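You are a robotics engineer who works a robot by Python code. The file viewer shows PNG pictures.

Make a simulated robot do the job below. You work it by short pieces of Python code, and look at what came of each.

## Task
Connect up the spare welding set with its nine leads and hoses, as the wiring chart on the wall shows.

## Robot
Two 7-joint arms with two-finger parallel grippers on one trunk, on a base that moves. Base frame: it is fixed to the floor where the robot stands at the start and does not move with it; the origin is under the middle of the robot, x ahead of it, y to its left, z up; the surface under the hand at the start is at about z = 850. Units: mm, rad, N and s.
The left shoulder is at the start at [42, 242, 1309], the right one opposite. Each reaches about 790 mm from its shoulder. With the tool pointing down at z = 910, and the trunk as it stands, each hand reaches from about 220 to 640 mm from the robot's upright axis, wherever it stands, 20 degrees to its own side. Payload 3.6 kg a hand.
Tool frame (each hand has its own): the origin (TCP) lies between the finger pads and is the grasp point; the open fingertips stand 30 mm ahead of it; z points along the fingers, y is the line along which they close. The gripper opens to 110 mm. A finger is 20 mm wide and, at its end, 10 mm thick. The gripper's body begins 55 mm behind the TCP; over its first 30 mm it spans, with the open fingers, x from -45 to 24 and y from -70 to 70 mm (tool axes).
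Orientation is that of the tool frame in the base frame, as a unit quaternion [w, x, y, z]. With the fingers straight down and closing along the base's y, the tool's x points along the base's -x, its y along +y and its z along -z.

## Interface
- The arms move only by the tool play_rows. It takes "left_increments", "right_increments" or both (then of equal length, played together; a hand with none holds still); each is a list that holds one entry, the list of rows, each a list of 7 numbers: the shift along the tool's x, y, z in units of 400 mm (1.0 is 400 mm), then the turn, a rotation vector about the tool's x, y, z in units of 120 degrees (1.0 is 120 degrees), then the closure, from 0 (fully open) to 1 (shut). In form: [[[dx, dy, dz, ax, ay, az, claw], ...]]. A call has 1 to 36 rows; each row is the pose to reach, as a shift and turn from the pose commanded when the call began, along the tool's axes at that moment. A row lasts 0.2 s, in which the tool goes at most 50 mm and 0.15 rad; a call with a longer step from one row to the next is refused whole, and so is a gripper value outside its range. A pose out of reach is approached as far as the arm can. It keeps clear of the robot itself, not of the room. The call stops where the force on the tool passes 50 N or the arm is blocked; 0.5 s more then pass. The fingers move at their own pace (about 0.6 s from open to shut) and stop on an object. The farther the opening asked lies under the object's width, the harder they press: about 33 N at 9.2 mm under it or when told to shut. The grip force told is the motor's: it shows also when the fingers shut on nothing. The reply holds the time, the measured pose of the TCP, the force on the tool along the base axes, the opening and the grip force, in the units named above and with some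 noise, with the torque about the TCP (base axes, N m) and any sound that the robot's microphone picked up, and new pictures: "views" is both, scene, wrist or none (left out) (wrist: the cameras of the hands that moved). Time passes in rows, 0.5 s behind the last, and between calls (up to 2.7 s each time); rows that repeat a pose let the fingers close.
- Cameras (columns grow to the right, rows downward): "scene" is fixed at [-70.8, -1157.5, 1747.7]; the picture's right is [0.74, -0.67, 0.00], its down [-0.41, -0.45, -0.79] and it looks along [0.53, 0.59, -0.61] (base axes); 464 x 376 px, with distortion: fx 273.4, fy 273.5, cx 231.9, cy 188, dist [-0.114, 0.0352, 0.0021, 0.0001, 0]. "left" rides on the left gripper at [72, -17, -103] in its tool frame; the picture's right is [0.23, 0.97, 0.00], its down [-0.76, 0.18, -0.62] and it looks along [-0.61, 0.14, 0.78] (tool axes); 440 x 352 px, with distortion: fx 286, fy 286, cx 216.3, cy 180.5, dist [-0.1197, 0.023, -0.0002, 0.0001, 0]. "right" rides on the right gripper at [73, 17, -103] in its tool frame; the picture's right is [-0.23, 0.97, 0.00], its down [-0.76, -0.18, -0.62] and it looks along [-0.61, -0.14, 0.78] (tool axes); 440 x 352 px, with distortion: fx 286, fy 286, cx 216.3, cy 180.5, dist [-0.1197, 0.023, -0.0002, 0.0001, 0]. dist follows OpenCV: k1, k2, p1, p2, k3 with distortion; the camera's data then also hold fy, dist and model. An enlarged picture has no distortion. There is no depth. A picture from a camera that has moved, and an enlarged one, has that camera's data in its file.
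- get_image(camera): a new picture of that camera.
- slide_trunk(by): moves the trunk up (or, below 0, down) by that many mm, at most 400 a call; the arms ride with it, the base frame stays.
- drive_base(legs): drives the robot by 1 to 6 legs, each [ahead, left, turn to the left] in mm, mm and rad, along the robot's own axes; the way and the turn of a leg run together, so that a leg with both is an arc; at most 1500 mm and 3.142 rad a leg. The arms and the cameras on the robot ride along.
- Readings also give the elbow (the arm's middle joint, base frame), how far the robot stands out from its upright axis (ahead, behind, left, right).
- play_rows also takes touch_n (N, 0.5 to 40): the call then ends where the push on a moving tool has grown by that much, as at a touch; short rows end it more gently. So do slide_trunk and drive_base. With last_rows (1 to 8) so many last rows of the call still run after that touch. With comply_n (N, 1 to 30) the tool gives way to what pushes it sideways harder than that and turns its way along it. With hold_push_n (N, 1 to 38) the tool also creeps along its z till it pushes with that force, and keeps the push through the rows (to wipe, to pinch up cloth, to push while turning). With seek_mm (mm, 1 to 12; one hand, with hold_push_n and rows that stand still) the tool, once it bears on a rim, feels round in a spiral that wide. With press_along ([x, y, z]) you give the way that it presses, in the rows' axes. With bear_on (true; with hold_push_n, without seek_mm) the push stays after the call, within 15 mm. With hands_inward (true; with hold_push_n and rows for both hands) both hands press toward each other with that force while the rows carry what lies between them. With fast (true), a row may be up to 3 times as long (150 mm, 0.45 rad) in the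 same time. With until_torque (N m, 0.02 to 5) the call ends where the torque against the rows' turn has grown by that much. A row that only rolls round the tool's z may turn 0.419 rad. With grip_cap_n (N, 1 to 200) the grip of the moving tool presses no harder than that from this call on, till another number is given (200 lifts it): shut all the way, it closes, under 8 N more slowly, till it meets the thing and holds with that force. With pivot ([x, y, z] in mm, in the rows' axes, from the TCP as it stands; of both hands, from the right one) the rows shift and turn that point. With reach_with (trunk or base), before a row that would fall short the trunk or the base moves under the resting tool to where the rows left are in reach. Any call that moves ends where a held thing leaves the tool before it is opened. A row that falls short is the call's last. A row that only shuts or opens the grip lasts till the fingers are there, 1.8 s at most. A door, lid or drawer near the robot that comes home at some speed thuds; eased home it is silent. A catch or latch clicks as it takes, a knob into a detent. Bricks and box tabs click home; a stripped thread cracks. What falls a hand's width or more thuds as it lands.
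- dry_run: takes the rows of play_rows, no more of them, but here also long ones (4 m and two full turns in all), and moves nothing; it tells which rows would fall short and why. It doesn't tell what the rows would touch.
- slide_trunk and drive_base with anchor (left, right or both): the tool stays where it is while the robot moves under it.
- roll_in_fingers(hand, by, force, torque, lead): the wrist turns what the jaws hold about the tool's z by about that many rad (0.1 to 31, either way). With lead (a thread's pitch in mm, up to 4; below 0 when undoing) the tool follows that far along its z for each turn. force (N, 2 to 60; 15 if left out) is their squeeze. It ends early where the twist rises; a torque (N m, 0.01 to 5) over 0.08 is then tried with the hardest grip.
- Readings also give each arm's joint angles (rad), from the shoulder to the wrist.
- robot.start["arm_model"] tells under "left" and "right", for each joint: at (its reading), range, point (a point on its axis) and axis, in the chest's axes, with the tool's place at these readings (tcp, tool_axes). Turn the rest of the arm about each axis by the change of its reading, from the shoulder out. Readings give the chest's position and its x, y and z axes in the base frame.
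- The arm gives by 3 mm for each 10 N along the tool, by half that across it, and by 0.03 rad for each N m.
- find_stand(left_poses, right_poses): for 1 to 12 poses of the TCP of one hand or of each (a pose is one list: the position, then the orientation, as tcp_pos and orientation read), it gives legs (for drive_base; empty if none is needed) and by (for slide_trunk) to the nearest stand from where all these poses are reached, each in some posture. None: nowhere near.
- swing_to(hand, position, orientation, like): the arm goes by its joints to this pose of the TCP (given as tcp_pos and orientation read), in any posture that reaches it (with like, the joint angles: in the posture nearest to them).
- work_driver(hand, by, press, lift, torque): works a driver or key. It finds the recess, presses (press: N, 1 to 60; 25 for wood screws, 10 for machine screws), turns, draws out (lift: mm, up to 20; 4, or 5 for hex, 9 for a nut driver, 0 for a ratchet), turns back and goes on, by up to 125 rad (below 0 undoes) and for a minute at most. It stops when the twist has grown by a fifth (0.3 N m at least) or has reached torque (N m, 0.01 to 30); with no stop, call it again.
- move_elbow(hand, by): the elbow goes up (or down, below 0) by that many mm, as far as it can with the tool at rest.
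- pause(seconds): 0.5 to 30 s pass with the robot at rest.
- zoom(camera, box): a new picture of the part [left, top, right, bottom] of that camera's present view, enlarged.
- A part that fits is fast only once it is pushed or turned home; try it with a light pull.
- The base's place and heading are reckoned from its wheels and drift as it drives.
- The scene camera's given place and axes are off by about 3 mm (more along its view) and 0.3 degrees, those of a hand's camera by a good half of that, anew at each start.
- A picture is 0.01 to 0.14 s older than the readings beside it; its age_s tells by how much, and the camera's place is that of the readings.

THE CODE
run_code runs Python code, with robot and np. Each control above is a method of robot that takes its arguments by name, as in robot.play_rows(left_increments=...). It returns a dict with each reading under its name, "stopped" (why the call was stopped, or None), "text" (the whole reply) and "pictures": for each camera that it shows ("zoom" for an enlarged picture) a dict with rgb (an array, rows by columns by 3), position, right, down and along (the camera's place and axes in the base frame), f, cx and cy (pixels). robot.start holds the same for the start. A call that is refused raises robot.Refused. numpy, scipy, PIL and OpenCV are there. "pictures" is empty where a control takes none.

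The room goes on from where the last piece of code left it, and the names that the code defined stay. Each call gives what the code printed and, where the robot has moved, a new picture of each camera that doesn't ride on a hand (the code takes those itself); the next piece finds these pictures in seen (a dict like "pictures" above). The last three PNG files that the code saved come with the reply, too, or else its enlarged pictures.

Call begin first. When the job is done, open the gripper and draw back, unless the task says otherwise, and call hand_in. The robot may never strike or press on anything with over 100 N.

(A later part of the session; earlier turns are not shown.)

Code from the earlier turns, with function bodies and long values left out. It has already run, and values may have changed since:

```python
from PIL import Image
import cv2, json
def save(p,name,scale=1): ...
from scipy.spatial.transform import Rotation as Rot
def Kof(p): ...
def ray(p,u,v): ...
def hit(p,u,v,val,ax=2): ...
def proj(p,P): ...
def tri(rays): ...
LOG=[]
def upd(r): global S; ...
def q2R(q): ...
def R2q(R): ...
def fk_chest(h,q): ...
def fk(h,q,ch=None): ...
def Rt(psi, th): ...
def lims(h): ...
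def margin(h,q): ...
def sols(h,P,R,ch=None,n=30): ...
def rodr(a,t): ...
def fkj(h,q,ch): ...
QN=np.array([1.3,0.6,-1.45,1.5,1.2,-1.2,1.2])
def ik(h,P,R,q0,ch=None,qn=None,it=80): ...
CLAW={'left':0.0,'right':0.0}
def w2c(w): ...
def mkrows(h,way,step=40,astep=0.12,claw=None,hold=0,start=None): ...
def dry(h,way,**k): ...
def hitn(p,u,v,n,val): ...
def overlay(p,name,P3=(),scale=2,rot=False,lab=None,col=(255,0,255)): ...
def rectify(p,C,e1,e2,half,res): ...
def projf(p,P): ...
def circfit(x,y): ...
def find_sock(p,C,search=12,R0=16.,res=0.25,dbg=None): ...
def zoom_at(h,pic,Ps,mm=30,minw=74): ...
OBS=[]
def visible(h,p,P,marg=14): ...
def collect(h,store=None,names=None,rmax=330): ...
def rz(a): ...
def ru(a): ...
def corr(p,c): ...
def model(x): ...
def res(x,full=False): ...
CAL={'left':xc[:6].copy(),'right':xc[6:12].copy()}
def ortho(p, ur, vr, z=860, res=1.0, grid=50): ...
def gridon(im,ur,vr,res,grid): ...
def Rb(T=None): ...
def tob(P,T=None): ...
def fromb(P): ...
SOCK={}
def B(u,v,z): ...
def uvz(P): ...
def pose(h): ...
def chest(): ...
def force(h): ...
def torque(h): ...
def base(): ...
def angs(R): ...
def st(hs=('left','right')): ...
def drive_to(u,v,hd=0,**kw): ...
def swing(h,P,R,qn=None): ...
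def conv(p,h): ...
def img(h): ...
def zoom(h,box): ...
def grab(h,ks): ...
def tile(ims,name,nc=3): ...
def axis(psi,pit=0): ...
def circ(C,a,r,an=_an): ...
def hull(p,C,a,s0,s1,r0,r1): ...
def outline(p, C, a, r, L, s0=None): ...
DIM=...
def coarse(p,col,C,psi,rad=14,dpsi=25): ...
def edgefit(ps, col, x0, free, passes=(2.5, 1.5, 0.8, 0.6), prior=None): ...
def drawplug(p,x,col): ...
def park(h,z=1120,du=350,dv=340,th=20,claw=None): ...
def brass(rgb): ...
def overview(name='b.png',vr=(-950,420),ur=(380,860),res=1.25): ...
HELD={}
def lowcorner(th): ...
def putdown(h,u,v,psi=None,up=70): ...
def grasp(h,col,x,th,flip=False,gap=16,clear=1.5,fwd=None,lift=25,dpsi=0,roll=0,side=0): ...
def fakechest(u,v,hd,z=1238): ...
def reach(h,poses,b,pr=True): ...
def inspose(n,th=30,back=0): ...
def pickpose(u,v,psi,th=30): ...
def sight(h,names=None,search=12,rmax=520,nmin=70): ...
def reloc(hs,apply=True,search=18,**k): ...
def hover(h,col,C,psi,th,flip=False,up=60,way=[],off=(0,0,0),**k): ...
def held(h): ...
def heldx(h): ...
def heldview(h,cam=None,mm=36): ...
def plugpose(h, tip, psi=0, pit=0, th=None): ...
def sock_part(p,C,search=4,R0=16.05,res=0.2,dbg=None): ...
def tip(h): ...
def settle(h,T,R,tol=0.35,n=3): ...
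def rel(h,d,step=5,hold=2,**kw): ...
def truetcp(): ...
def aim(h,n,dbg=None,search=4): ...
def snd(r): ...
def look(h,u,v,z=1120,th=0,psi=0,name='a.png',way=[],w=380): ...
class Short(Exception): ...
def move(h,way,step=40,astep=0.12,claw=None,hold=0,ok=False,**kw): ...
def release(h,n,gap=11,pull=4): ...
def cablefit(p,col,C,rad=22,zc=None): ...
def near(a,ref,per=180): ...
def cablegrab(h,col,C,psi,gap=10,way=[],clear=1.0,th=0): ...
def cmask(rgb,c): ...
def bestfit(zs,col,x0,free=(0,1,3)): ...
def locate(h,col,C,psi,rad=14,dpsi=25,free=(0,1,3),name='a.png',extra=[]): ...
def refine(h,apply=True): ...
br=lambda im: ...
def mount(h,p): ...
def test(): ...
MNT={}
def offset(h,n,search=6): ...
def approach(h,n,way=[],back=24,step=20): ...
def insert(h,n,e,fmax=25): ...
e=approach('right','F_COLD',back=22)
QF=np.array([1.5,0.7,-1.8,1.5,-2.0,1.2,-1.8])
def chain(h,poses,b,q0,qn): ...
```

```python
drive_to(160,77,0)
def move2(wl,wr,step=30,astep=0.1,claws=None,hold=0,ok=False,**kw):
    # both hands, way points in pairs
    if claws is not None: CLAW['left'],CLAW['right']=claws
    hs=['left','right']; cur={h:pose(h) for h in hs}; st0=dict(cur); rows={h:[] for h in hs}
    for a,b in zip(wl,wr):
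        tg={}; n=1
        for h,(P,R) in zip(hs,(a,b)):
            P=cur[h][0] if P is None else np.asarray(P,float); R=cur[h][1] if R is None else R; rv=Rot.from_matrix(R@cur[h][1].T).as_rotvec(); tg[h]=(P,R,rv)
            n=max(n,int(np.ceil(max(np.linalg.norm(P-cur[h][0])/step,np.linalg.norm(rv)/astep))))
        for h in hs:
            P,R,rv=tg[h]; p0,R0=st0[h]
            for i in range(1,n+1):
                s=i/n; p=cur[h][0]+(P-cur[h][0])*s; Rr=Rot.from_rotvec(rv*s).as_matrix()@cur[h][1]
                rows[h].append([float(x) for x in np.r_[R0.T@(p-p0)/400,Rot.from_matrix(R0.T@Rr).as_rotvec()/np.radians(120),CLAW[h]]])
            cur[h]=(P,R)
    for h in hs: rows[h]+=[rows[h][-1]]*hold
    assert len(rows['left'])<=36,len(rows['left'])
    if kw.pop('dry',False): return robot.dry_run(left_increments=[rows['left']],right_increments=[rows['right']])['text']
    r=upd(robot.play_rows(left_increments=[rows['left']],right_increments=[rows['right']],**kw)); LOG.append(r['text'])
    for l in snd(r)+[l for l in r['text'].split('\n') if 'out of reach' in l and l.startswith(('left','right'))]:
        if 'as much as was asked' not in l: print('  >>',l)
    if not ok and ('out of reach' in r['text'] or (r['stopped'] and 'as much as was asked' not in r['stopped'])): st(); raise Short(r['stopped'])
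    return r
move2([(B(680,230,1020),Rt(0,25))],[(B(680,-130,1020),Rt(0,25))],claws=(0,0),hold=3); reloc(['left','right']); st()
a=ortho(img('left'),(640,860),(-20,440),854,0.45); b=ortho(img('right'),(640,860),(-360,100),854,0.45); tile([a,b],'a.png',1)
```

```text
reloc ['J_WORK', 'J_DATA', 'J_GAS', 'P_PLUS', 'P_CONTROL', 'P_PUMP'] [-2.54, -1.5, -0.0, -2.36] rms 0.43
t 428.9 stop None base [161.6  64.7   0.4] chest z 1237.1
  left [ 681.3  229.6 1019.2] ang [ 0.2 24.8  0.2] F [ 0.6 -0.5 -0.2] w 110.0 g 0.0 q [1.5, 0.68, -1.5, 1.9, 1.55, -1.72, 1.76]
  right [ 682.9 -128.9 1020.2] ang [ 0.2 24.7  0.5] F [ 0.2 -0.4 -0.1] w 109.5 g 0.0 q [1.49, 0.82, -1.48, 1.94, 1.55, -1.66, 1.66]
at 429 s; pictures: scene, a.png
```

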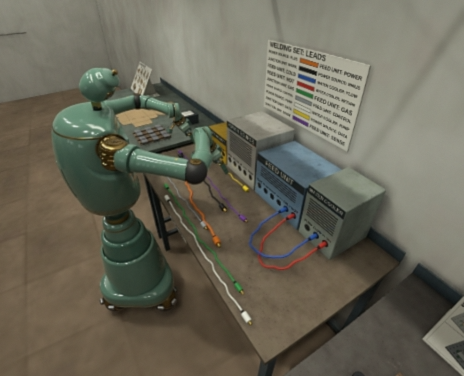

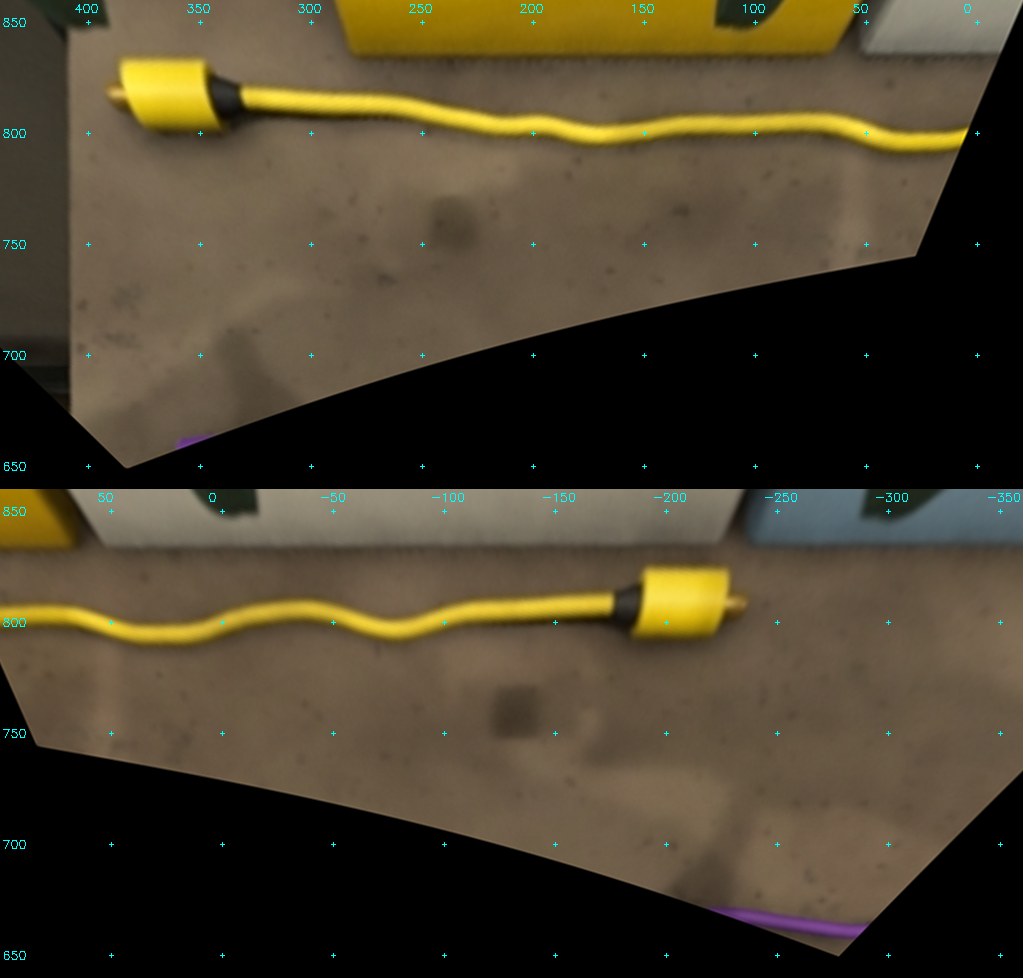

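```python
R0=Rt(0,30); Lp=B(814,311,882.7); Rp=B(805.5,-155,882.7)
move2([(Lp+[-30,0,70],R0),(Lp+[-3,0,30],R0)],[(Rp+[-30,0,70],R0),(Rp+[-3,0,30],R0)],claws=(1,1),step=20,hold=3)
move2([(Lp+[0,0,22],R0)],[(Rp+[0,0,22],R0)],step=4,hold=2); st()
tile([img('left')['rgb'][::-1,::-1],img('right')['rgb'][::-1,::-1]],'b.png',2)
for h,P in(('left',Lp),('right',Rp)):
    r=move(h,[(P,R0)],step=2.5,touch_n=4); print(h,pose(h)[0],force(h),bool(r['stopped']))
    if r['stopped']: rel(h,[-1,0,1],hold=0)
Pl,Pr=pose('left')[0],pose('right')[0]
move2([(Pl+[-58,0,0],None)],[(Pr+[-52,0,0],None)],step=5,hold=1,touch_n=6); st()
Pl,Pr=pose('left')[0],pose('right')[0]
move2([(Pl+[12,0,3],None),(Pl+[12,0,50],None)],[(Pr+[12,0,3],None),(Pr+[12,0,50],None)],step=10)
move2([(B(610,250,1050),Rt(0,10))],[(B(610,-130,1050),Rt(0,10))],claws=(0,0),hold=3)
a=ortho(img('left'),(580,860),(-40,440),858,0.6); b=ortho(img('right'),(580,860),(-420,60),858,0.6); tile([a,b],'a.png',1)
```

```text
t 432.8 stop None base [161.5  64.7   0.4] chest z 1236.8
  left [815.3 313.1 905. ] ang [ 0.2 30.4 -0.2] F [-0.2  0.3  0.4] w 0.0 g 25.6 q [1.29, 0.56, -1.45, 1.2, 1.23, -1.13, 1.1]
  right [ 805.2 -155.2  906. ] ang [ 0.2 30.1  0.2] F [0.  0.9 0.1] w 0.2 g 25.4 q [1.29, 0.59, -1.46, 1.28, 1.21, -1.17, 1.18]
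left [811.8 308.7 880.6] [-0.5 -1.3  0.4] False
right [ 804.8 -154.2  882.8] [0.3 0.4 0.3] False
t 440.4 stop None base [161.5  64.7   0.4] chest z 1238.1
  left [754.6 309.3 882.6] ang [ 0.3 30.   0.1] F [ 0.3 -0.8 -0.1] w 0.0 g 25.7 q [1.2, 0.69, -1.46, 1.49, 1.1, -1.19, 1.31]
  right [ 754.1 -153.6  882. ] ang [-0.5 30.2  0.1] F [0.3 0.9 0.1] w 0.2 g 26.3 q [1.22, 0.69, -1.5, 1.51, 1.09, -1.2, 1.38]
at 445 s; pictures: scene, b.png, a.png
```

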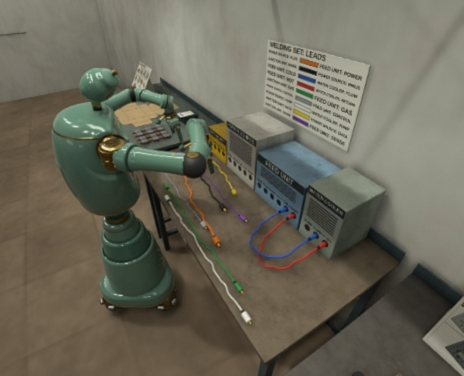

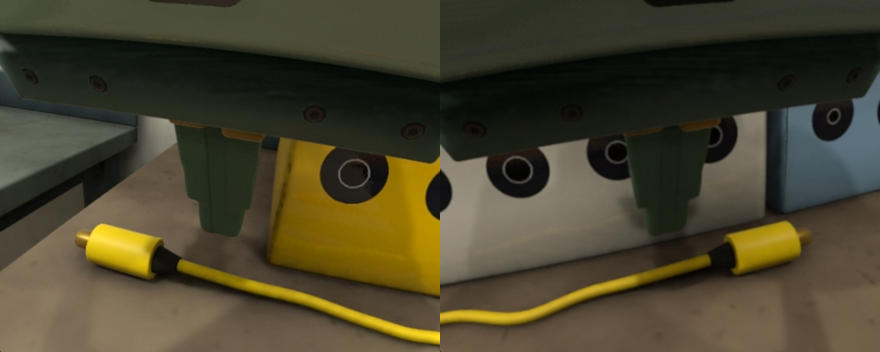

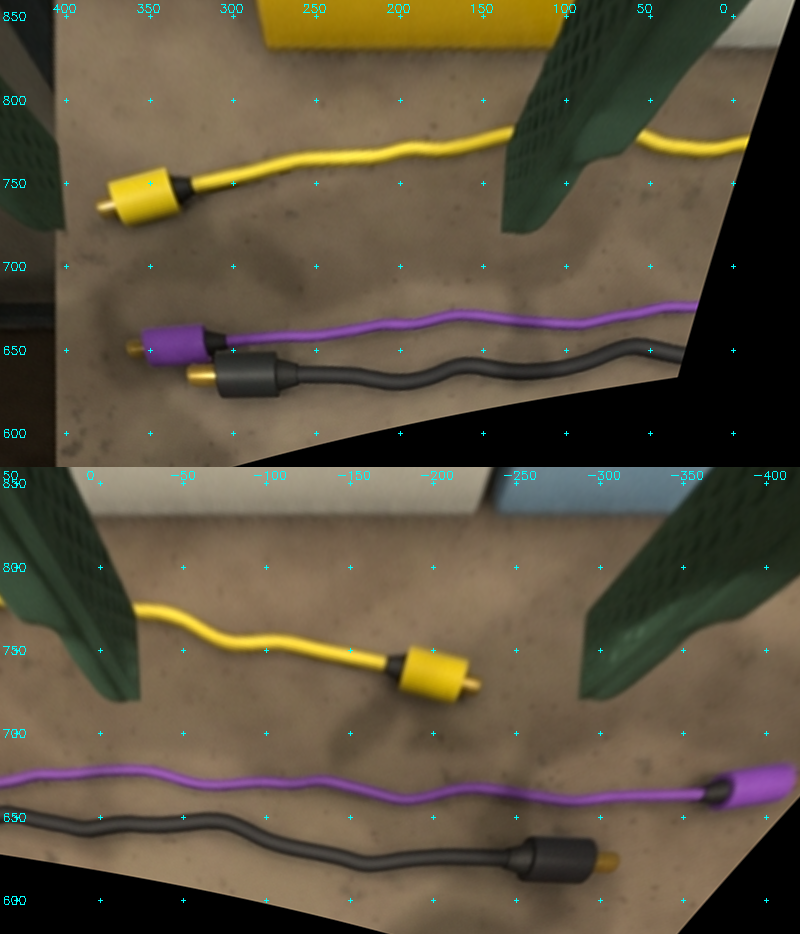

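```python
QF=np.array([1.6,0.8,-1.9,1.7,-2.3,1.2,-2.0])
b=base()
for h,s,n,pk in[('left',1,'J_DATA',(738,353,95)),('right',-1,'P_DATA',(732,-198,-95))]:
    print(h); chain(h,[(B(600,b[1]+s*330,1090),Rt(s*45,30)),(B(pk[0],pk[1]-s*40,943),Rt(pk[2],30)),pickpose(*pk),(B(700,b[1]+s*250,1000),Rt(s*60,30)),(B(690,SOCK[n][1],1070),Rt(0,30)),inspose(n,back=50),inspose(n)],b,QF,QF)
```

```text
left
   [ 600.   394.7 1090. ] [2.14, 1.06, -2.05, 2.24, -2.54, 1.9, -1.82] e 0.0 m 0.28 elbow [ 378.6  567.6 1303.3]
   [738. 313. 943.] [1.63, 0.29, -1.98, 1.03, -2.37, 1.93, -1.33] e 0.0 m 0.49 elbow [ 523.5  372.3 1210. ]
   [739.2 339.1 883. ] [1.5, 0.28, -1.98, 0.9, -2.37, 1.78, -1.31] e 0.0 m 0.50 elbow [ 518.1  370.4 1171.4]
   [ 700.   314.7 1000. ] [1.86, 0.54, -2.07, 1.67, -2.43, 1.76, -1.47] e 0.0 m 0.43 elbow [ 494.9  448.6 1275.2]
   [ 690.   199.7 1070. ] [1.9, 0.6, -1.85, 1.92, -2.4, 1.48, -2.15] e 0.0 m 0.46 elbow [ 485.3  462.  1289.2]
   [753.4 199.7 938. ] [1.67, 0.44, -1.99, 1.54, -2.44, 1.13, -2.07] e 0.0 m 0.42 elbow [ 510.6  418.5 1221.4]
   [803.4 199.7 938. ] [1.58, 0.36, -1.86, 1.26, -2.36, 1.11, -2.3] e 0.0 m 0.50 elbow [ 516.7  394.3 1198.4]
right
   [ 600.  -265.3 1090. ] [2.15, 1.09, -2.05, 2.25, -2.55, 1.92, -1.83] e 0.0 m 0.26 elbow [ 379.6 -439.3 1300.8]
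   [ 732. -158.  943.] [1.63, 0.27, -1.98, 1.07, -2.37, 1.95, -1.28] e 0.0 m 0.50 elbow [ 529.2 -232.1 1211.1]
   [ 733.2 -184.1  883. ] [1.51, 0.27, -1.98, 0.96, -2.37, 1.81, -1.26] e 0.0 m 0.50 elbow [ 523.6 -232.5 1173.3]
   [ 700.  -185.3 1000. ] [1.87, 0.57, -2.07, 1.69, -2.44, 1.76, -1.46] e 0.0 m 0.43 elbow [ 497.2 -320.6 1275.5]
   [ 690.   -32.5 1070. ] [1.9, 0.51, -1.85, 1.89, -2.4, 1.51, -2.09] e 0.0 m 0.46 elbow [ 503.7 -300.8 1293.2]
   [753.4 -32.5 938. ] [1.67, 0.36, -2.0, 1.5, -2.44, 1.16, -2.03] e 0.0 m 0.42 elbow [ 523.7 -259.3 1221.6]
   [803.4 -32.5 938. ] [1.58, 0.29, -1.88, 1.23, -2.37, 1.14, -2.26] e 0.0 m 0.49 elbow [ 527.  -236.6 1198.6]
at 445 s; pictures: none, as the robot has not moved
```

```python
b=base()
move2([(B(590,b[1]+330,1100),Rt(0,20))],[(B(590,b[1]-330,1100),Rt(0,20))])
swing('left',B(590,b[1]+330,1100),Rt(20,20),QF); swing('right',B(590,b[1]-330,1100),Rt(-20,20),QF); st()
print(move2([(B(730,313,1000),Rt(94,30)),(B(738,313,943),Rt(94,30))],[(B(725,-158,1000),Rt(-94,30)),(B(732,-158,943),Rt(-94,30))],dry=True))
```

```text
ik [1.94, 1.22, -1.72, 2.22, -2.35, 1.84, -2.38] e 0.0
ik [1.96, 1.28, -1.68, 2.23, -2.35, 1.88, -2.45] e 0.0
t 457.1 stop None base [161.6  64.7   0.4] chest z 1229.3
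  left [ 591.6  394.6 1101.9] ang [19.8 20.1 -0.1] F [ 1.4 -0.4  1.1] w 109.5 g 0.0 q [2.02, 1.22, -1.75, 2.22, -2.33, 1.84, -2.39]
  right [ 591.3 -264.9 1103.4] ang [-20.1  20.3   0.1] F [-0.   1.2  1.9] w 109.4 g 0.2 q [1.96, 1.28, -1.68, 2.23, -2.36, 1.88, -2.44]
every row is in reach
at 457 s; pictures: scene
```

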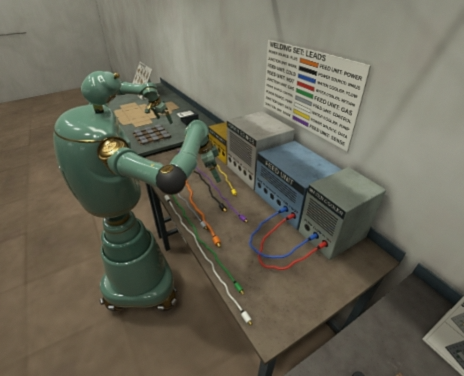

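```python
move2([(B(690,313,1010),Rt(92,30))],[(B(690,-158,1010),Rt(-92,30))])
xl,z=hover('left','yellow',B(738,353,0),94,30,name='a.png')
xr,z=hover('right','yellow',B(732,-198,0),-94,30,name='b.png')
```

```text
t 461.5 stop None base [161.5  64.7   0.6] chest z 1225.8
  left [741.4 311.7 942.2] ang [93.9 30.3  0.2] F [-0.5 -0.3 -0.1] w 47.2 g 0.1 q [1.64, 0.29, -1.92, 1.04, -2.44, 2.0, -1.38]
plug yellow 0.59 [738.46, 354.48, 861.0, 104.73, 0.0, 10.5, 34.0] {'n': 47, 'of': 64, 'med': 0.053}
t 462.6 stop None base [161.5  64.6   0.4] chest z 1225.0
  right [ 737.2 -158.3  942.7] ang [-94.2  29.8   0.1] F [-0.3 -0.5  1. ] w 47.4 g 0.1 q [1.64, 0.31, -1.91, 1.1, -2.45, 2.02, -1.33]
plug yellow 0.65 [732.29, -194.98, 861.0, -104.38, 0.0, 10.5, 34.0] {'n': 43, 'of': 64, 'med': 0.061}
at 463 s; pictures: scene, a.png, b.png
```

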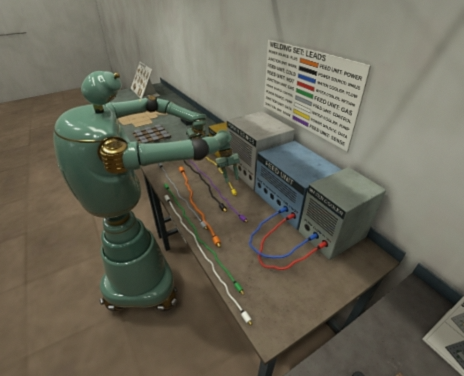

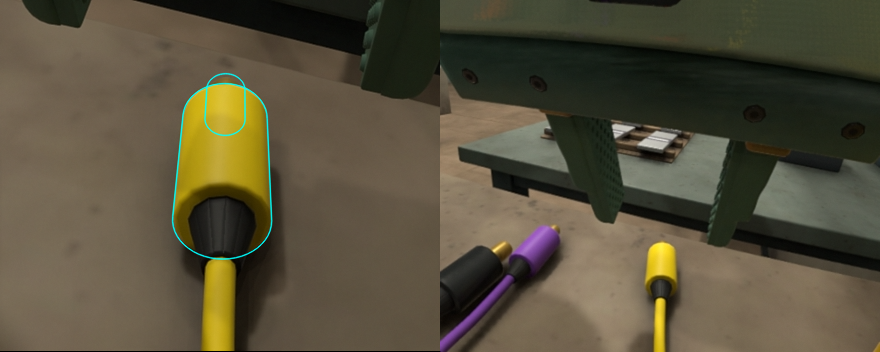

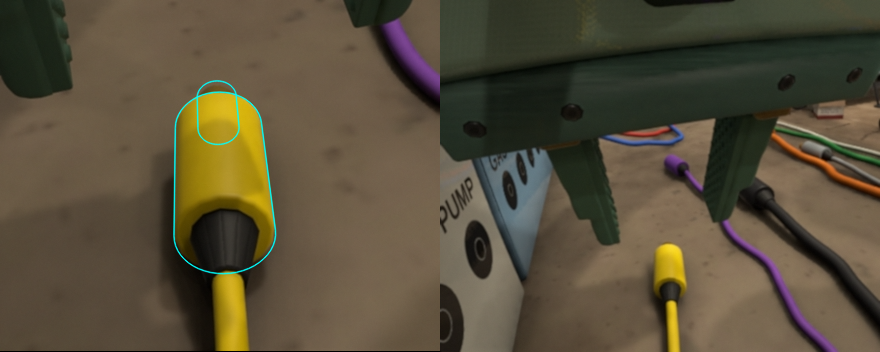

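```python
def shots(name='a.png',mm=30):
    ims=[]
    for h in('left','right'):
        ims.append(br(heldview(h,mm=mm)[1][::-1,::-1]) if h in HELD else np.zeros((352,440,3),np.uint8))
    tile(ims+[img(h)['rgb'][::-1,::-1] for h in('left','right')],name,2)
grasp('left','yellow',xl,30,gap=18,clear=1.5,fwd=13,dpsi=-7,lift=0)
xr,z=locate('right','yellow',xr[:3],xr[3],rad=10,dpsi=10,name='b.png')
grasp('right','yellow',xr,30,gap=18,clear=1.5,fwd=13,dpsi=7,lift=0)
Pl,Pr=pose('left')[0],pose('right')[0]
move2([(Pl+[-10,-3,50],None)],[(Pr+[-10,3,50],None)],step=12,hold=1); st(); shots()
```

```text
grasp at [742.2 342.3 884.5] aim [740.2 341.6 883. ] w 19.3 F [1.8 0.9 2.1] c [ 0.9  0.  26.6]
t 466.4 stop None base [161.6  64.7   0.4] chest z 1225.0
  left [742.2 342.3 884.5] ang [97.5 30.  -0.2] F [1.8 0.9 2.1] w 19.3 g 32.7 q [1.51, 0.3, -1.9, 0.92, -2.44, 1.87, -1.33]
plug yellow 0.65 [732.12, -195.68, 861.0, -105.05, 0.0, 10.5, 34.0] {'n': 47, 'of': 64, 'med': 0.06}
grasp at [ 734.5 -183.4  881.7] aim [ 733.9 -182.8  883. ] w 19.5 F [ 0.  -0.1 -0.6] c [-0.4  0.  24.2]
t 470.8 stop None base [161.5  64.7   0.4] chest z 1225.0
  right [ 734.5 -183.4  881.7] ang [-97.9  30.3  -0.2] F [ 0.  -0.1 -0.6] w 19.5 g 32.4 q [1.51, 0.3, -1.9, 0.97, -2.45, 1.91, -1.28]
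t 472.2 stop None base [161.5  64.7   0.4] chest z 1225.0
  left [729.7 340.  934.3] ang [97.5 30.  -0.2] F [-0.5 -0.3 -0.4] w 19.3 g 33.0 q [1.64, 0.37, -1.93, 1.12, -2.43, 1.97, -1.31]
  right [ 722.8 -179.4  930.4] ang [-97.9  30.3  -0.2] F [-0.6 -0.5 -1.5] w 19.5 g 32.7 q [1.63, 0.37, -1.93, 1.15, -2.44, 2.01, -1.27]
at 473 s; pictures: scene, b.png, a.png
```

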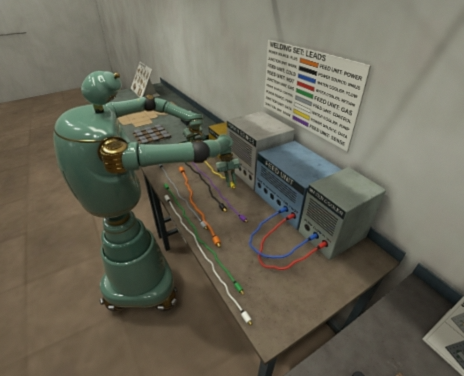

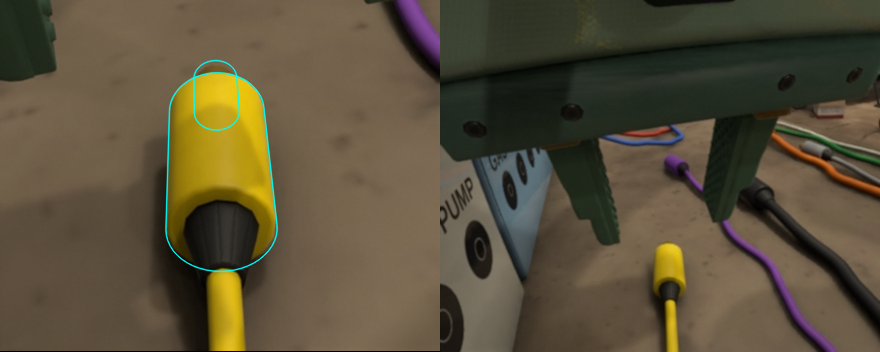

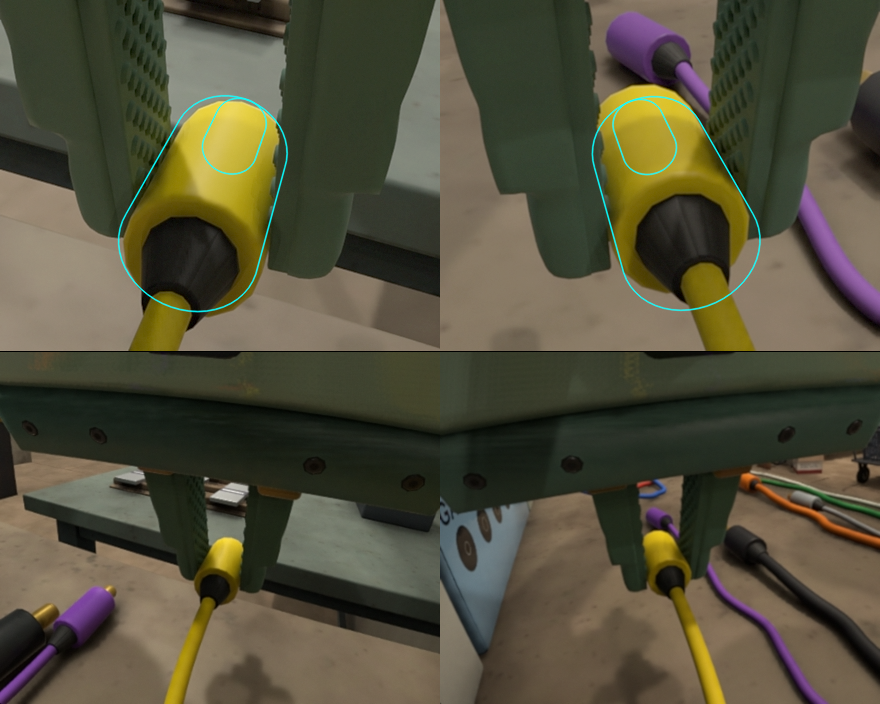

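```python
wl=[(B(690,325,1000),Rt(80,30)),(B(670,270,1050),Rt(40,30)),(B(680,200,1050),Rt(0,30))]
wr=[(B(690,-165,1000),Rt(-80,30)),(B(670,-105,1050),Rt(-40,30)),(B(680,-33,1050),Rt(0,30))]
print(move2(wl,wr,dry=True)); move2(wl,wr,step=20,hold=2); st(); shots()
save(zoom('scene',[150,110,290,230]),'b.png',2)
```

```text
every row is in reach
t 476.6 stop None base [161.5  64.7   0.4] chest z 1224.7
  left [ 680.7  199.  1048.7] ang [ 0.2 30.  -0.1] F [ 0.9 -0.3 -0.9] w 19.3 g 33.1 q [1.91, 0.59, -1.87, 1.96, -2.43, 1.48, -2.09]
  right [ 682.5  -32.1 1050.6] ang [-0.3 30.2  0.1] F [-1.   0.2 -0.8] w 19.5 g 33.0 q [1.9, 0.53, -1.85, 1.94, -2.44, 1.52, -2.06]
at 477 s; pictures: scene, a.png, b.png
```

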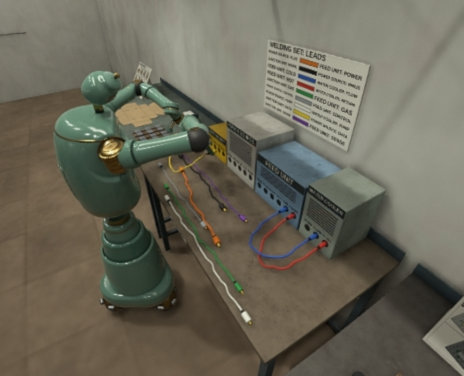

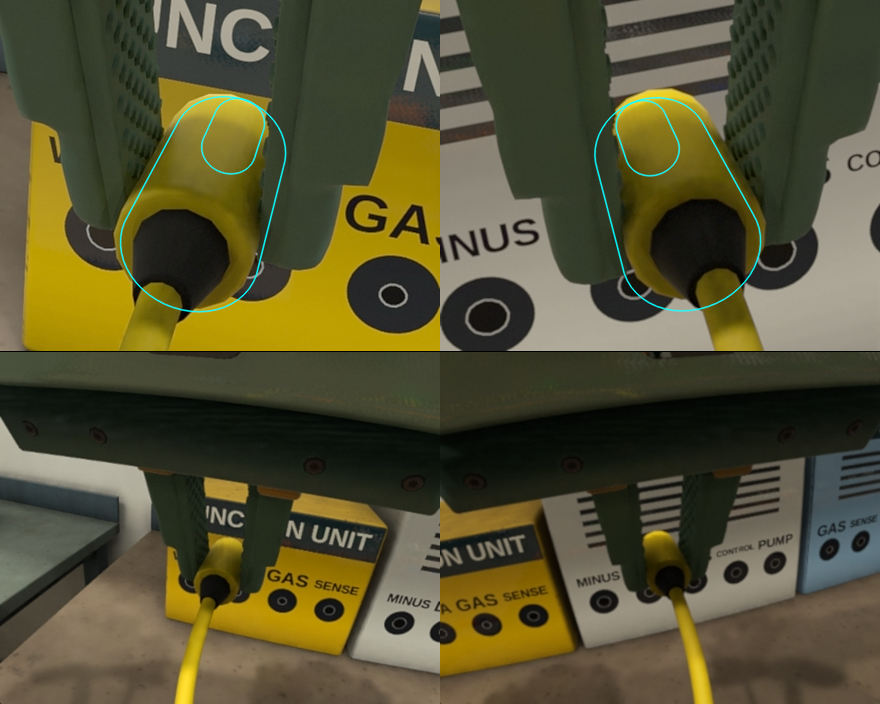

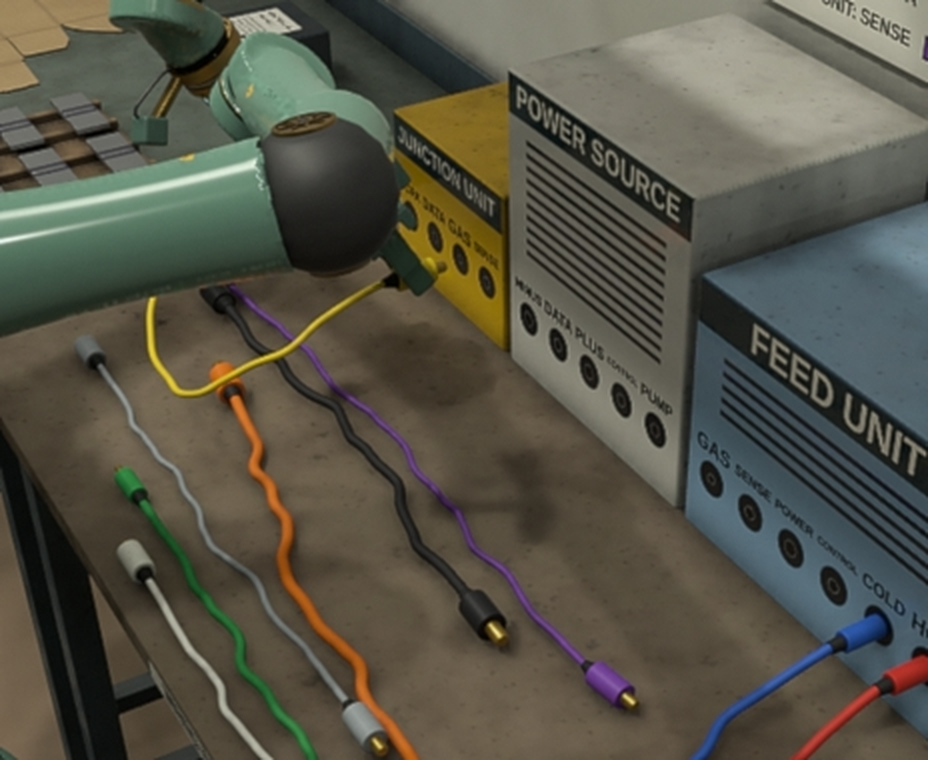

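```python
def approach2(nl,nr,way=([],[]),up=70):
    Tl,Rl=plugpose('left',SOCK[nl]+[-26,0,0]); Tr,Rr=plugpose('right',SOCK[nr]+[-26,0,0])
    move2(way[0]+[(Tl+[-6,0,up],Rl),(Tl,Rl)],way[1]+[(Tr+[-6,0,up],Rr),(Tr,Rr)],step=15,hold=3); st()
def lineup(h,n,name='a.png'):
    e,arc,ims=offset(h,n); rel(h,[e[0]-20,e[1],e[2]],step=3,hold=3); e,arc,ims=offset(h,n,4); tile(ims,name,3); return e
approach2('J_DATA','P_DATA')
el=lineup('left','J_DATA'); er=lineup('right','P_DATA','b.png')
```

```text
t 479.5 stop None base [161.5  64.7   0.4] chest z 1224.8
  left [767.1 199.9 939.6] ang [-0.2 29.9  0. ] F [-0.   0.2 -0.2] w 19.3 g 32.8 q [1.65, 0.44, -1.9, 1.5, -2.44, 1.2, -2.18]
  right [766.5 -32.8 935.8] ang [-0.  30.1  0.1] F [ 0.5 -0.1 -0.7] w 19.5 g 32.8 q [1.64, 0.39, -1.89, 1.48, -2.47, 1.23, -2.14]
in-hand fit not used
in-hand [-0.58, 0.77] 13 socket [0.5, 0.3] arc 142 => to go [25.86, 0.43, 0.08]
in-hand fit not used
in-hand [-0.32, 0.58] 14 socket [0.25, -0.2] arc 132 => to go [20.38, 0.08, -0.77]
in-hand fit not used
in-hand [-0.44, 1.75] 11 socket [-0.75, 0.1] arc 126 => to go [27.03, 0.13, 0.72]
in-hand fit not used
in-hand [-0.36, 1.83] 11 socket [-0.7, -0.3] arc 126 => to go [20.73, -0.38, -0.18]
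at 482 s; pictures: scene, a.png, b.png
```

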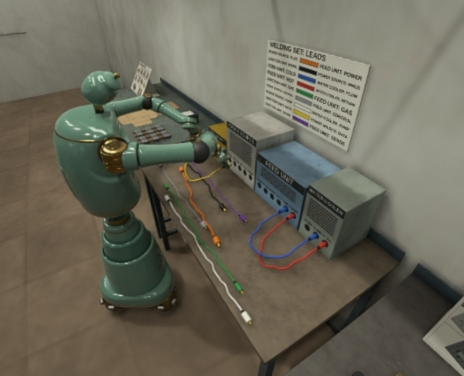

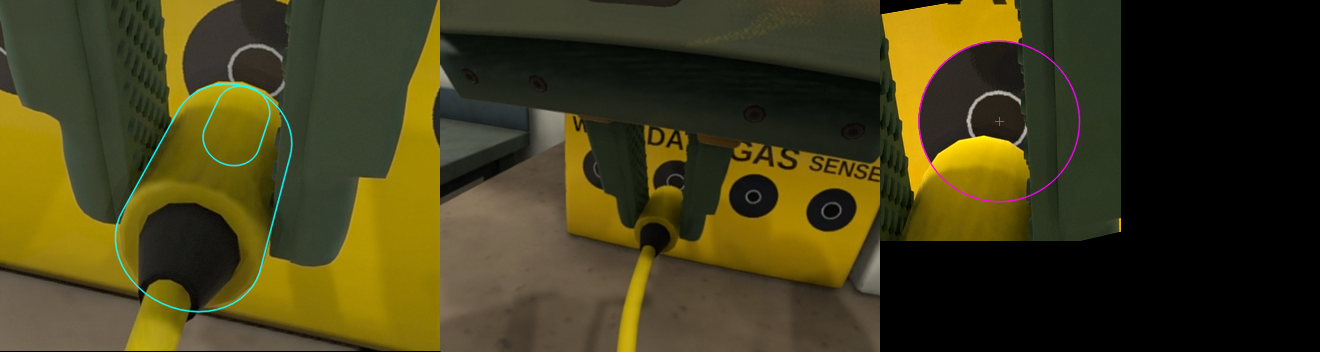

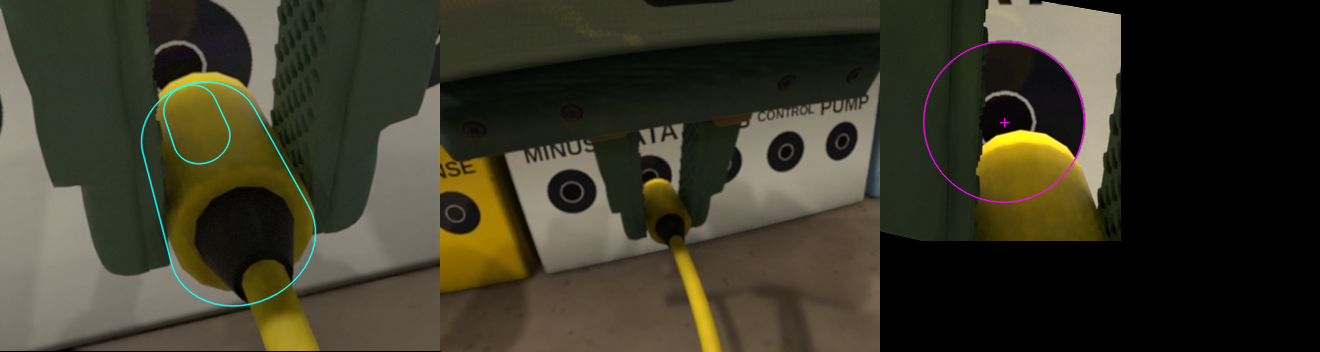

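```python
_cm2=cmask
def cmask(rgb,c):
    if c in('yellow','orange'):
        hsv=cv2.cvtColor(cv2.GaussianBlur(rgb,(0,0),1.0),cv2.COLOR_RGB2HSV).astype(float); H,Sa,Va=hsv[...,0]*2,hsv[...,1]/255,hsv[...,2]
        m={'yellow':(H>42)&(H<75)&(Sa>.58)&(Va>35),'orange':(H>12)&(H<42)&(Sa>.66)&(Va>40)}[c]
        return m.astype(np.float32)
    return _cm2(rgb,c)
ims=[]
for h in['left','right']:
    z,_=heldview(h,mm=26); x0=heldx(h)
    for fr in([1,2],[0,1,2,4]):
        x,info=edgefit([z],'yellow',x0,fr,passes=(2.5,1.5,0.8,0.5)); print(h,(x-x0).round(2).tolist(),info); ims.append(br(drawplug(z,x,'yellow')[::-1,::-1]))
tile(ims,'a.png',2)
```

```text
left [0.0, 0.17, 0.08, 0.0, 0.0, 0.0, 0.0] {'n': 25, 'of': 64, 'med': 0.043}
left [-3.01, -0.29, 1.41, 0.0, 0.03, 0.0, 0.0] {'n': 28, 'of': 64, 'med': 0.054}
right [0.0, 1.07, 2.04, 0.0, 0.0, 0.0, 0.0] {'n': 20, 'of': 64, 'med': 0.078}
right [3.11, 0.57, 0.71, 0.0, 0.02, 0.0, 0.0] {'n': 31, 'of': 64, 'med': 0.078}
at 482 s; pictures: a.png
```

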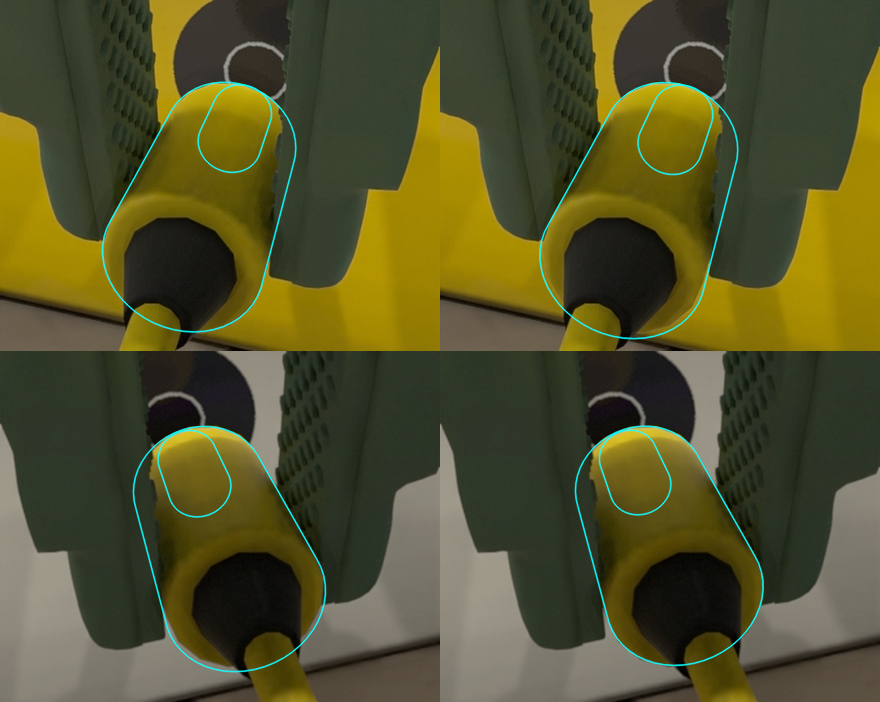

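```python
e,arc,ims=offset('left','J_DATA',4); okl=insert('left','J_DATA',e)
if okl: release('left','J_DATA')
e,arc,ims=offset('right','P_DATA',4); okr=insert('right','P_DATA',e)
if okr:
    a=np.array(Image.open('b.png')); release('right','P_DATA'); tile([a,np.array(Image.open('b.png'))],'b.png',1)
```

```text
in-hand [-0.31, 0.62] 26 socket [0.3, -0.15] arc 132 => to go [20.36, 0.28, -1.45]
  >> heard: snap
-0.3:-1 1.4:-0 3.1:-1 5.7:-4 6.2:-6 8.5:-8 8.7:-12 12.0:-10 12.8:-12 12.7:-17 12.8:-18 12.9:-22 [-21.6   1.6  -2.6]
seated ['heard: snap']
pull [ 6.5 -3.  -2.8] came back by 0.1
open [0.2 0.2 0.4] 32.2
t 506.1 stop None base [161.5  64.7   0.4] chest z 1226.8
  left [754.6 202.1 999.9] ang [-0.5 29.8  0.1] F [ 0.5 -0.5  1.2] w 32.2 g 0.0 q [1.78, 0.49, -1.89, 1.62, -2.37, 1.28, -2.22]
in-hand [-0.43, 1.77] 22 socket [-1.05, -0.15] arc 122 => to go [20.35, 0.08, -2.0]
  >> heard: snap
0.4:1 2.6:-1 4.0:-4 6.2:-5 6.7:-6 7.0:-10 11.7:-8 11.0:-12 11.0:-16 11.0:-21 [-21.3  -2.7  -0.8]
seated ['heard: snap']
pull [ 5.   0.  -0.2] came back by -0.0
open [-0.   0.7  0.4] 32.5
t 526.6 stop None base [161.5  64.7   0.4] chest z 1225.4
  right [754.  -31.4 996.1] ang [-0.  30.1  0.1] F [ 0.5  0.1 -0.3] w 32.5 g 0.0 q [1.77, 0.44, -1.88, 1.6, -2.41, 1.32, -2.16]
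at 527 s; pictures: scene, b.png
```

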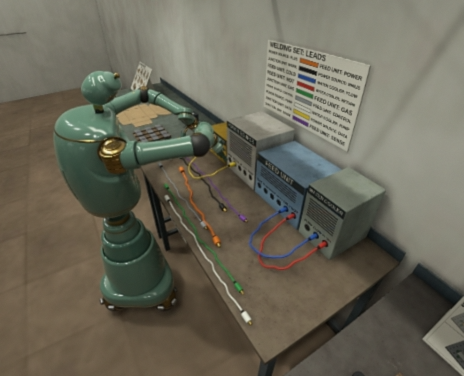

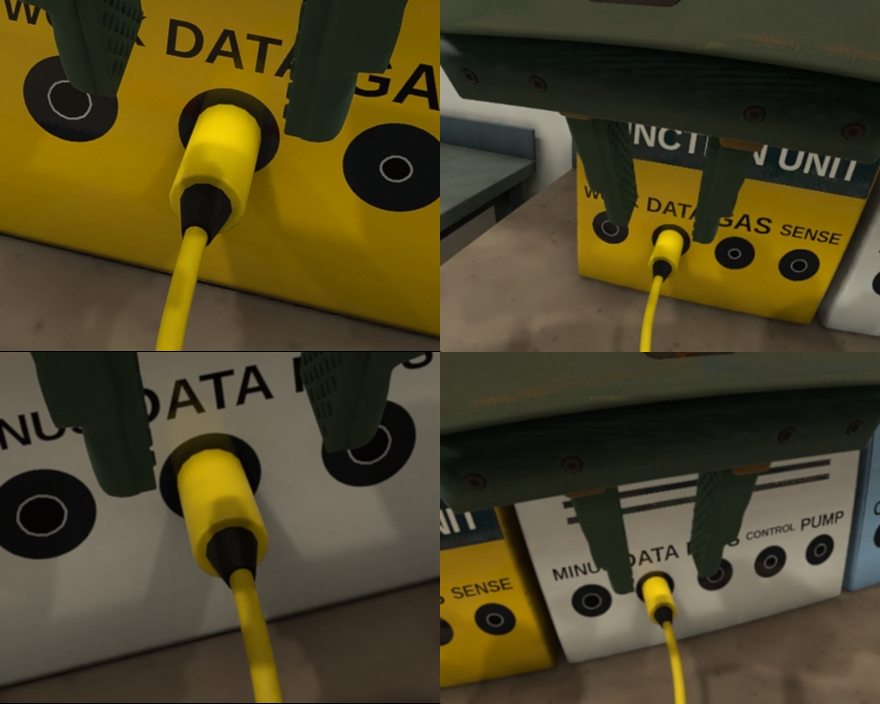

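```python
def look2(vl,vr,u=570,z=1080,th=5,psi=0,ur=(400,850),w=330):
    wl=[(B(u,vl,z),Rt(psi,th))]; wr=[(B(u,vr,z),Rt(-psi,th))]
    move2(wl,wr,claws=(0,0),hold=2)
    a=ortho(img('left'),ur,(vl-w,vl+w),858,0.65); b=ortho(img('right'),ur,(vr-w,vr+w),858,0.65)
    Image.fromarray(a).save('a.png'); Image.fromarray(b).save('b.png'); st()
look2(230,-200,u=560,z=1080,th=5)
```

```text
t 529.1 stop None base [161.6  64.7   0.6] chest z 1225.4
  left [ 559.   228.4 1080.6] ang [-0.   5.4  0.2] F [ 0.3  0.7 -0.4] w 109.9 g 0.1 q [2.05, 0.73, -1.82, 2.16, -1.95, 1.69, -2.27]
  right [ 560.3 -201.8 1081.6] ang [ 0.4  5.3 -0.2] F [-0.2  0.2  0.3] w 109.8 g 0.0 q [2.16, 1.12, -1.94, 2.21, -2.0, 1.74, -2.62]
at 529 s; pictures: scene, a.png, b.png
```

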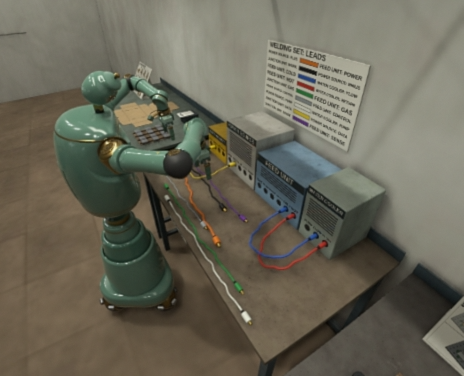

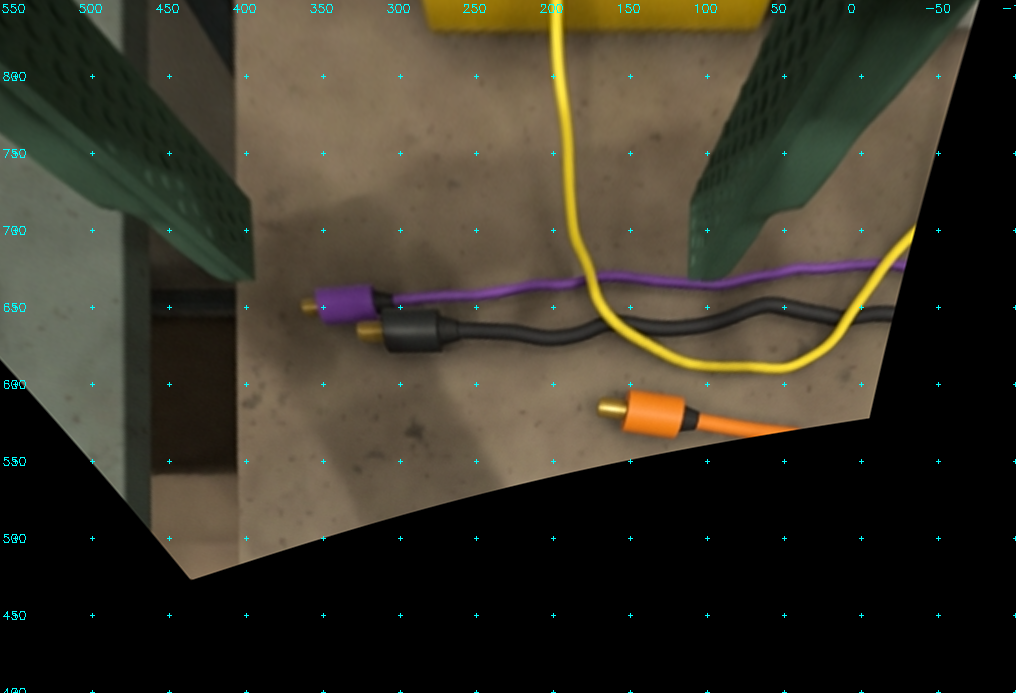

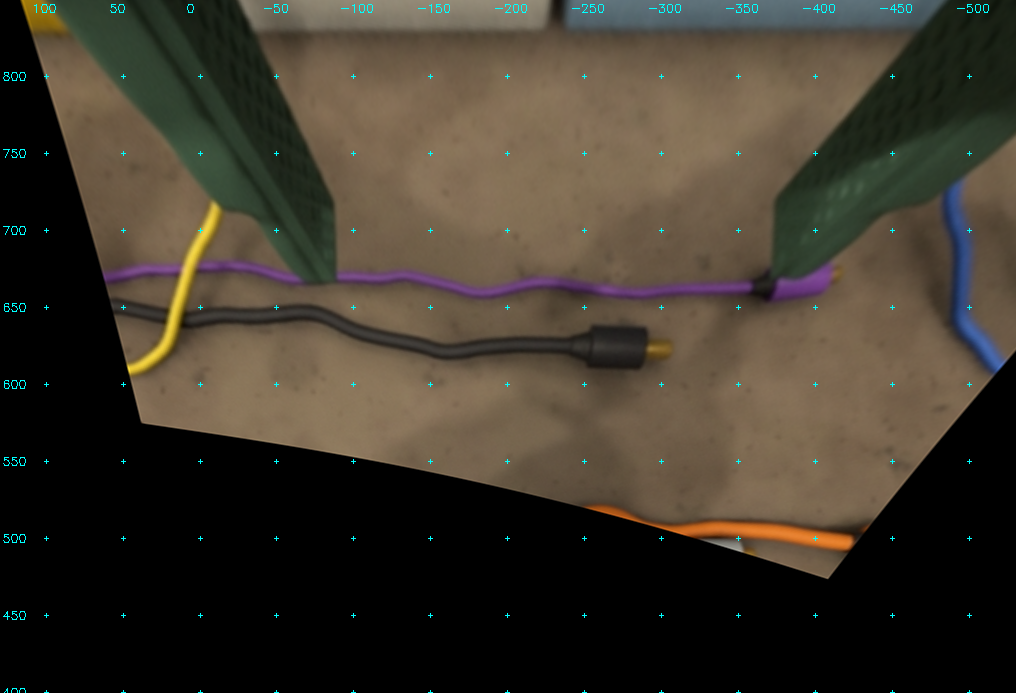

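```python
b=(150,-10,0)
chain('left',[(B(634,197,943),Rt(90,30)),pickpose(634,237,90),(B(540,215,950),Rt(90,30)),(B(620,260,1060),Rt(40,30)),inspose('J_WORK',back=50),inspose('J_WORK')],b,QF,QF)
chain('right',[(B(620,-230,943),Rt(-90,30)),pickpose(620,-325,-90),(B(540,-300,950),Rt(-90,30)),(B(620,-120,1060),Rt(-40,30)),inspose('P_MINUS',back=50),inspose('P_MINUS')],b,QF,QF)
```

```text
[634. 197. 943.] [1.71, 0.4, -2.03, 1.59, -2.38, 1.96, -1.0] e 0.0 m 0.48 elbow [ 506.1  329.7 1232.5]
   [634. 223. 883.] [1.6, 0.42, -2.08, 1.51, -2.41, 1.82, -0.95] e 0.0 m 0.45 elbow [ 501.5  336.4 1198.7]
   [540. 215. 950.] [1.76, 0.55, -2.09, 2.01, -2.42, 2.0, -0.74] e 0.0 m 0.44 elbow [ 488.3  372.6 1246.1]
   [ 620.  260. 1060.] [2.06, 0.84, -2.07, 2.14, -2.5, 1.77, -1.67] e 0.0 m 0.36 elbow [ 424.3  447.2 1308.5]
   [753.4 251.7 938. ] [1.61, 0.75, -1.91, 1.55, -2.38, 1.02, -2.34] e 0.0 m 0.49 elbow [ 453.8  425.2 1211.4]
   [803.4 251.7 938. ] [1.59, 0.62, -1.87, 1.27, -2.22, 0.96, -2.52] e 0.0 m 0.48 elbow [ 475.9  391.8 1203.3]
   [ 620. -230.  943.] [1.72, 0.45, -2.05, 1.67, -2.39, 1.95, -0.96] e 0.0 m 0.47 elbow [ 500.6 -365.  1236.3]
   [ 620. -311.  883.] [1.62, 0.61, -2.12, 1.63, -2.46, 1.77, -0.97] e 0.0 m 0.40 elbow [ 476.6 -410.9 1206.4]
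   [ 540. -300.  950.] [1.79, 0.75, -2.14, 2.07, -2.5, 1.97, -0.85] e 0.0 m 0.36 elbow [ 453.9 -445.9 1249.8]
   [ 620. -120. 1060.] [1.98, 0.34, -1.94, 1.93, -2.41, 1.9, -1.47] e 0.0 m 0.45 elbow [ 501.3 -329.7 1315.9]
   [753.4  19.5 938. ] [1.58, -0.03, -1.9, 1.1, -2.4, 1.25, -2.13] e 0.0 m 0.37 elbow [ 517.1 -215.3 1195.8]
   [803.4  19.5 938. ] [1.5, -0.16, -1.8, 0.69, -2.33, 1.18, -2.4] e 0.0 m 0.24 elbow [ 506.  -174.1 1175.9]
at 529 s; pictures: none, as the robot has not moved
```

```python
drive_to(162,15,0)
move2([(B(640,200,1040),Rt(0,25))],[(B(640,-220,1040),Rt(0,25))],hold=3); reloc(['left','right'])
xr,z=hover('right','black',B(620,-270,0),-90,30,name='b.png',way=[(B(620,-230,1000),Rt(-70,30))])
```

```text
reloc ['J_WORK', 'J_GAS', 'J_SENSE', 'P_CONTROL', 'P_PUMP', 'F_GAS', 'F_SENSE', 'F_POWER'] [1.44, -0.66, 0.1, 3.57] rms 1.16
t 535.8 stop None base [157.2  21.7   0.3] chest z 1224.9
  right [ 620.3 -229.7  942.2] ang [-90.1  30.1  -0.3] F [ 0.6 -0.1  0.2] w 52.0 g 0.0 q [1.69, 0.61, -1.94, 1.78, -2.55, 2.1, -1.07]
plug black 0.67 [620.26, -264.87, 863.5, -92.41, 0.0, 13.0, 34.0] {'n': 24, 'of': 64, 'med': 0.13}
at 536 s; pictures: scene, b.png
```

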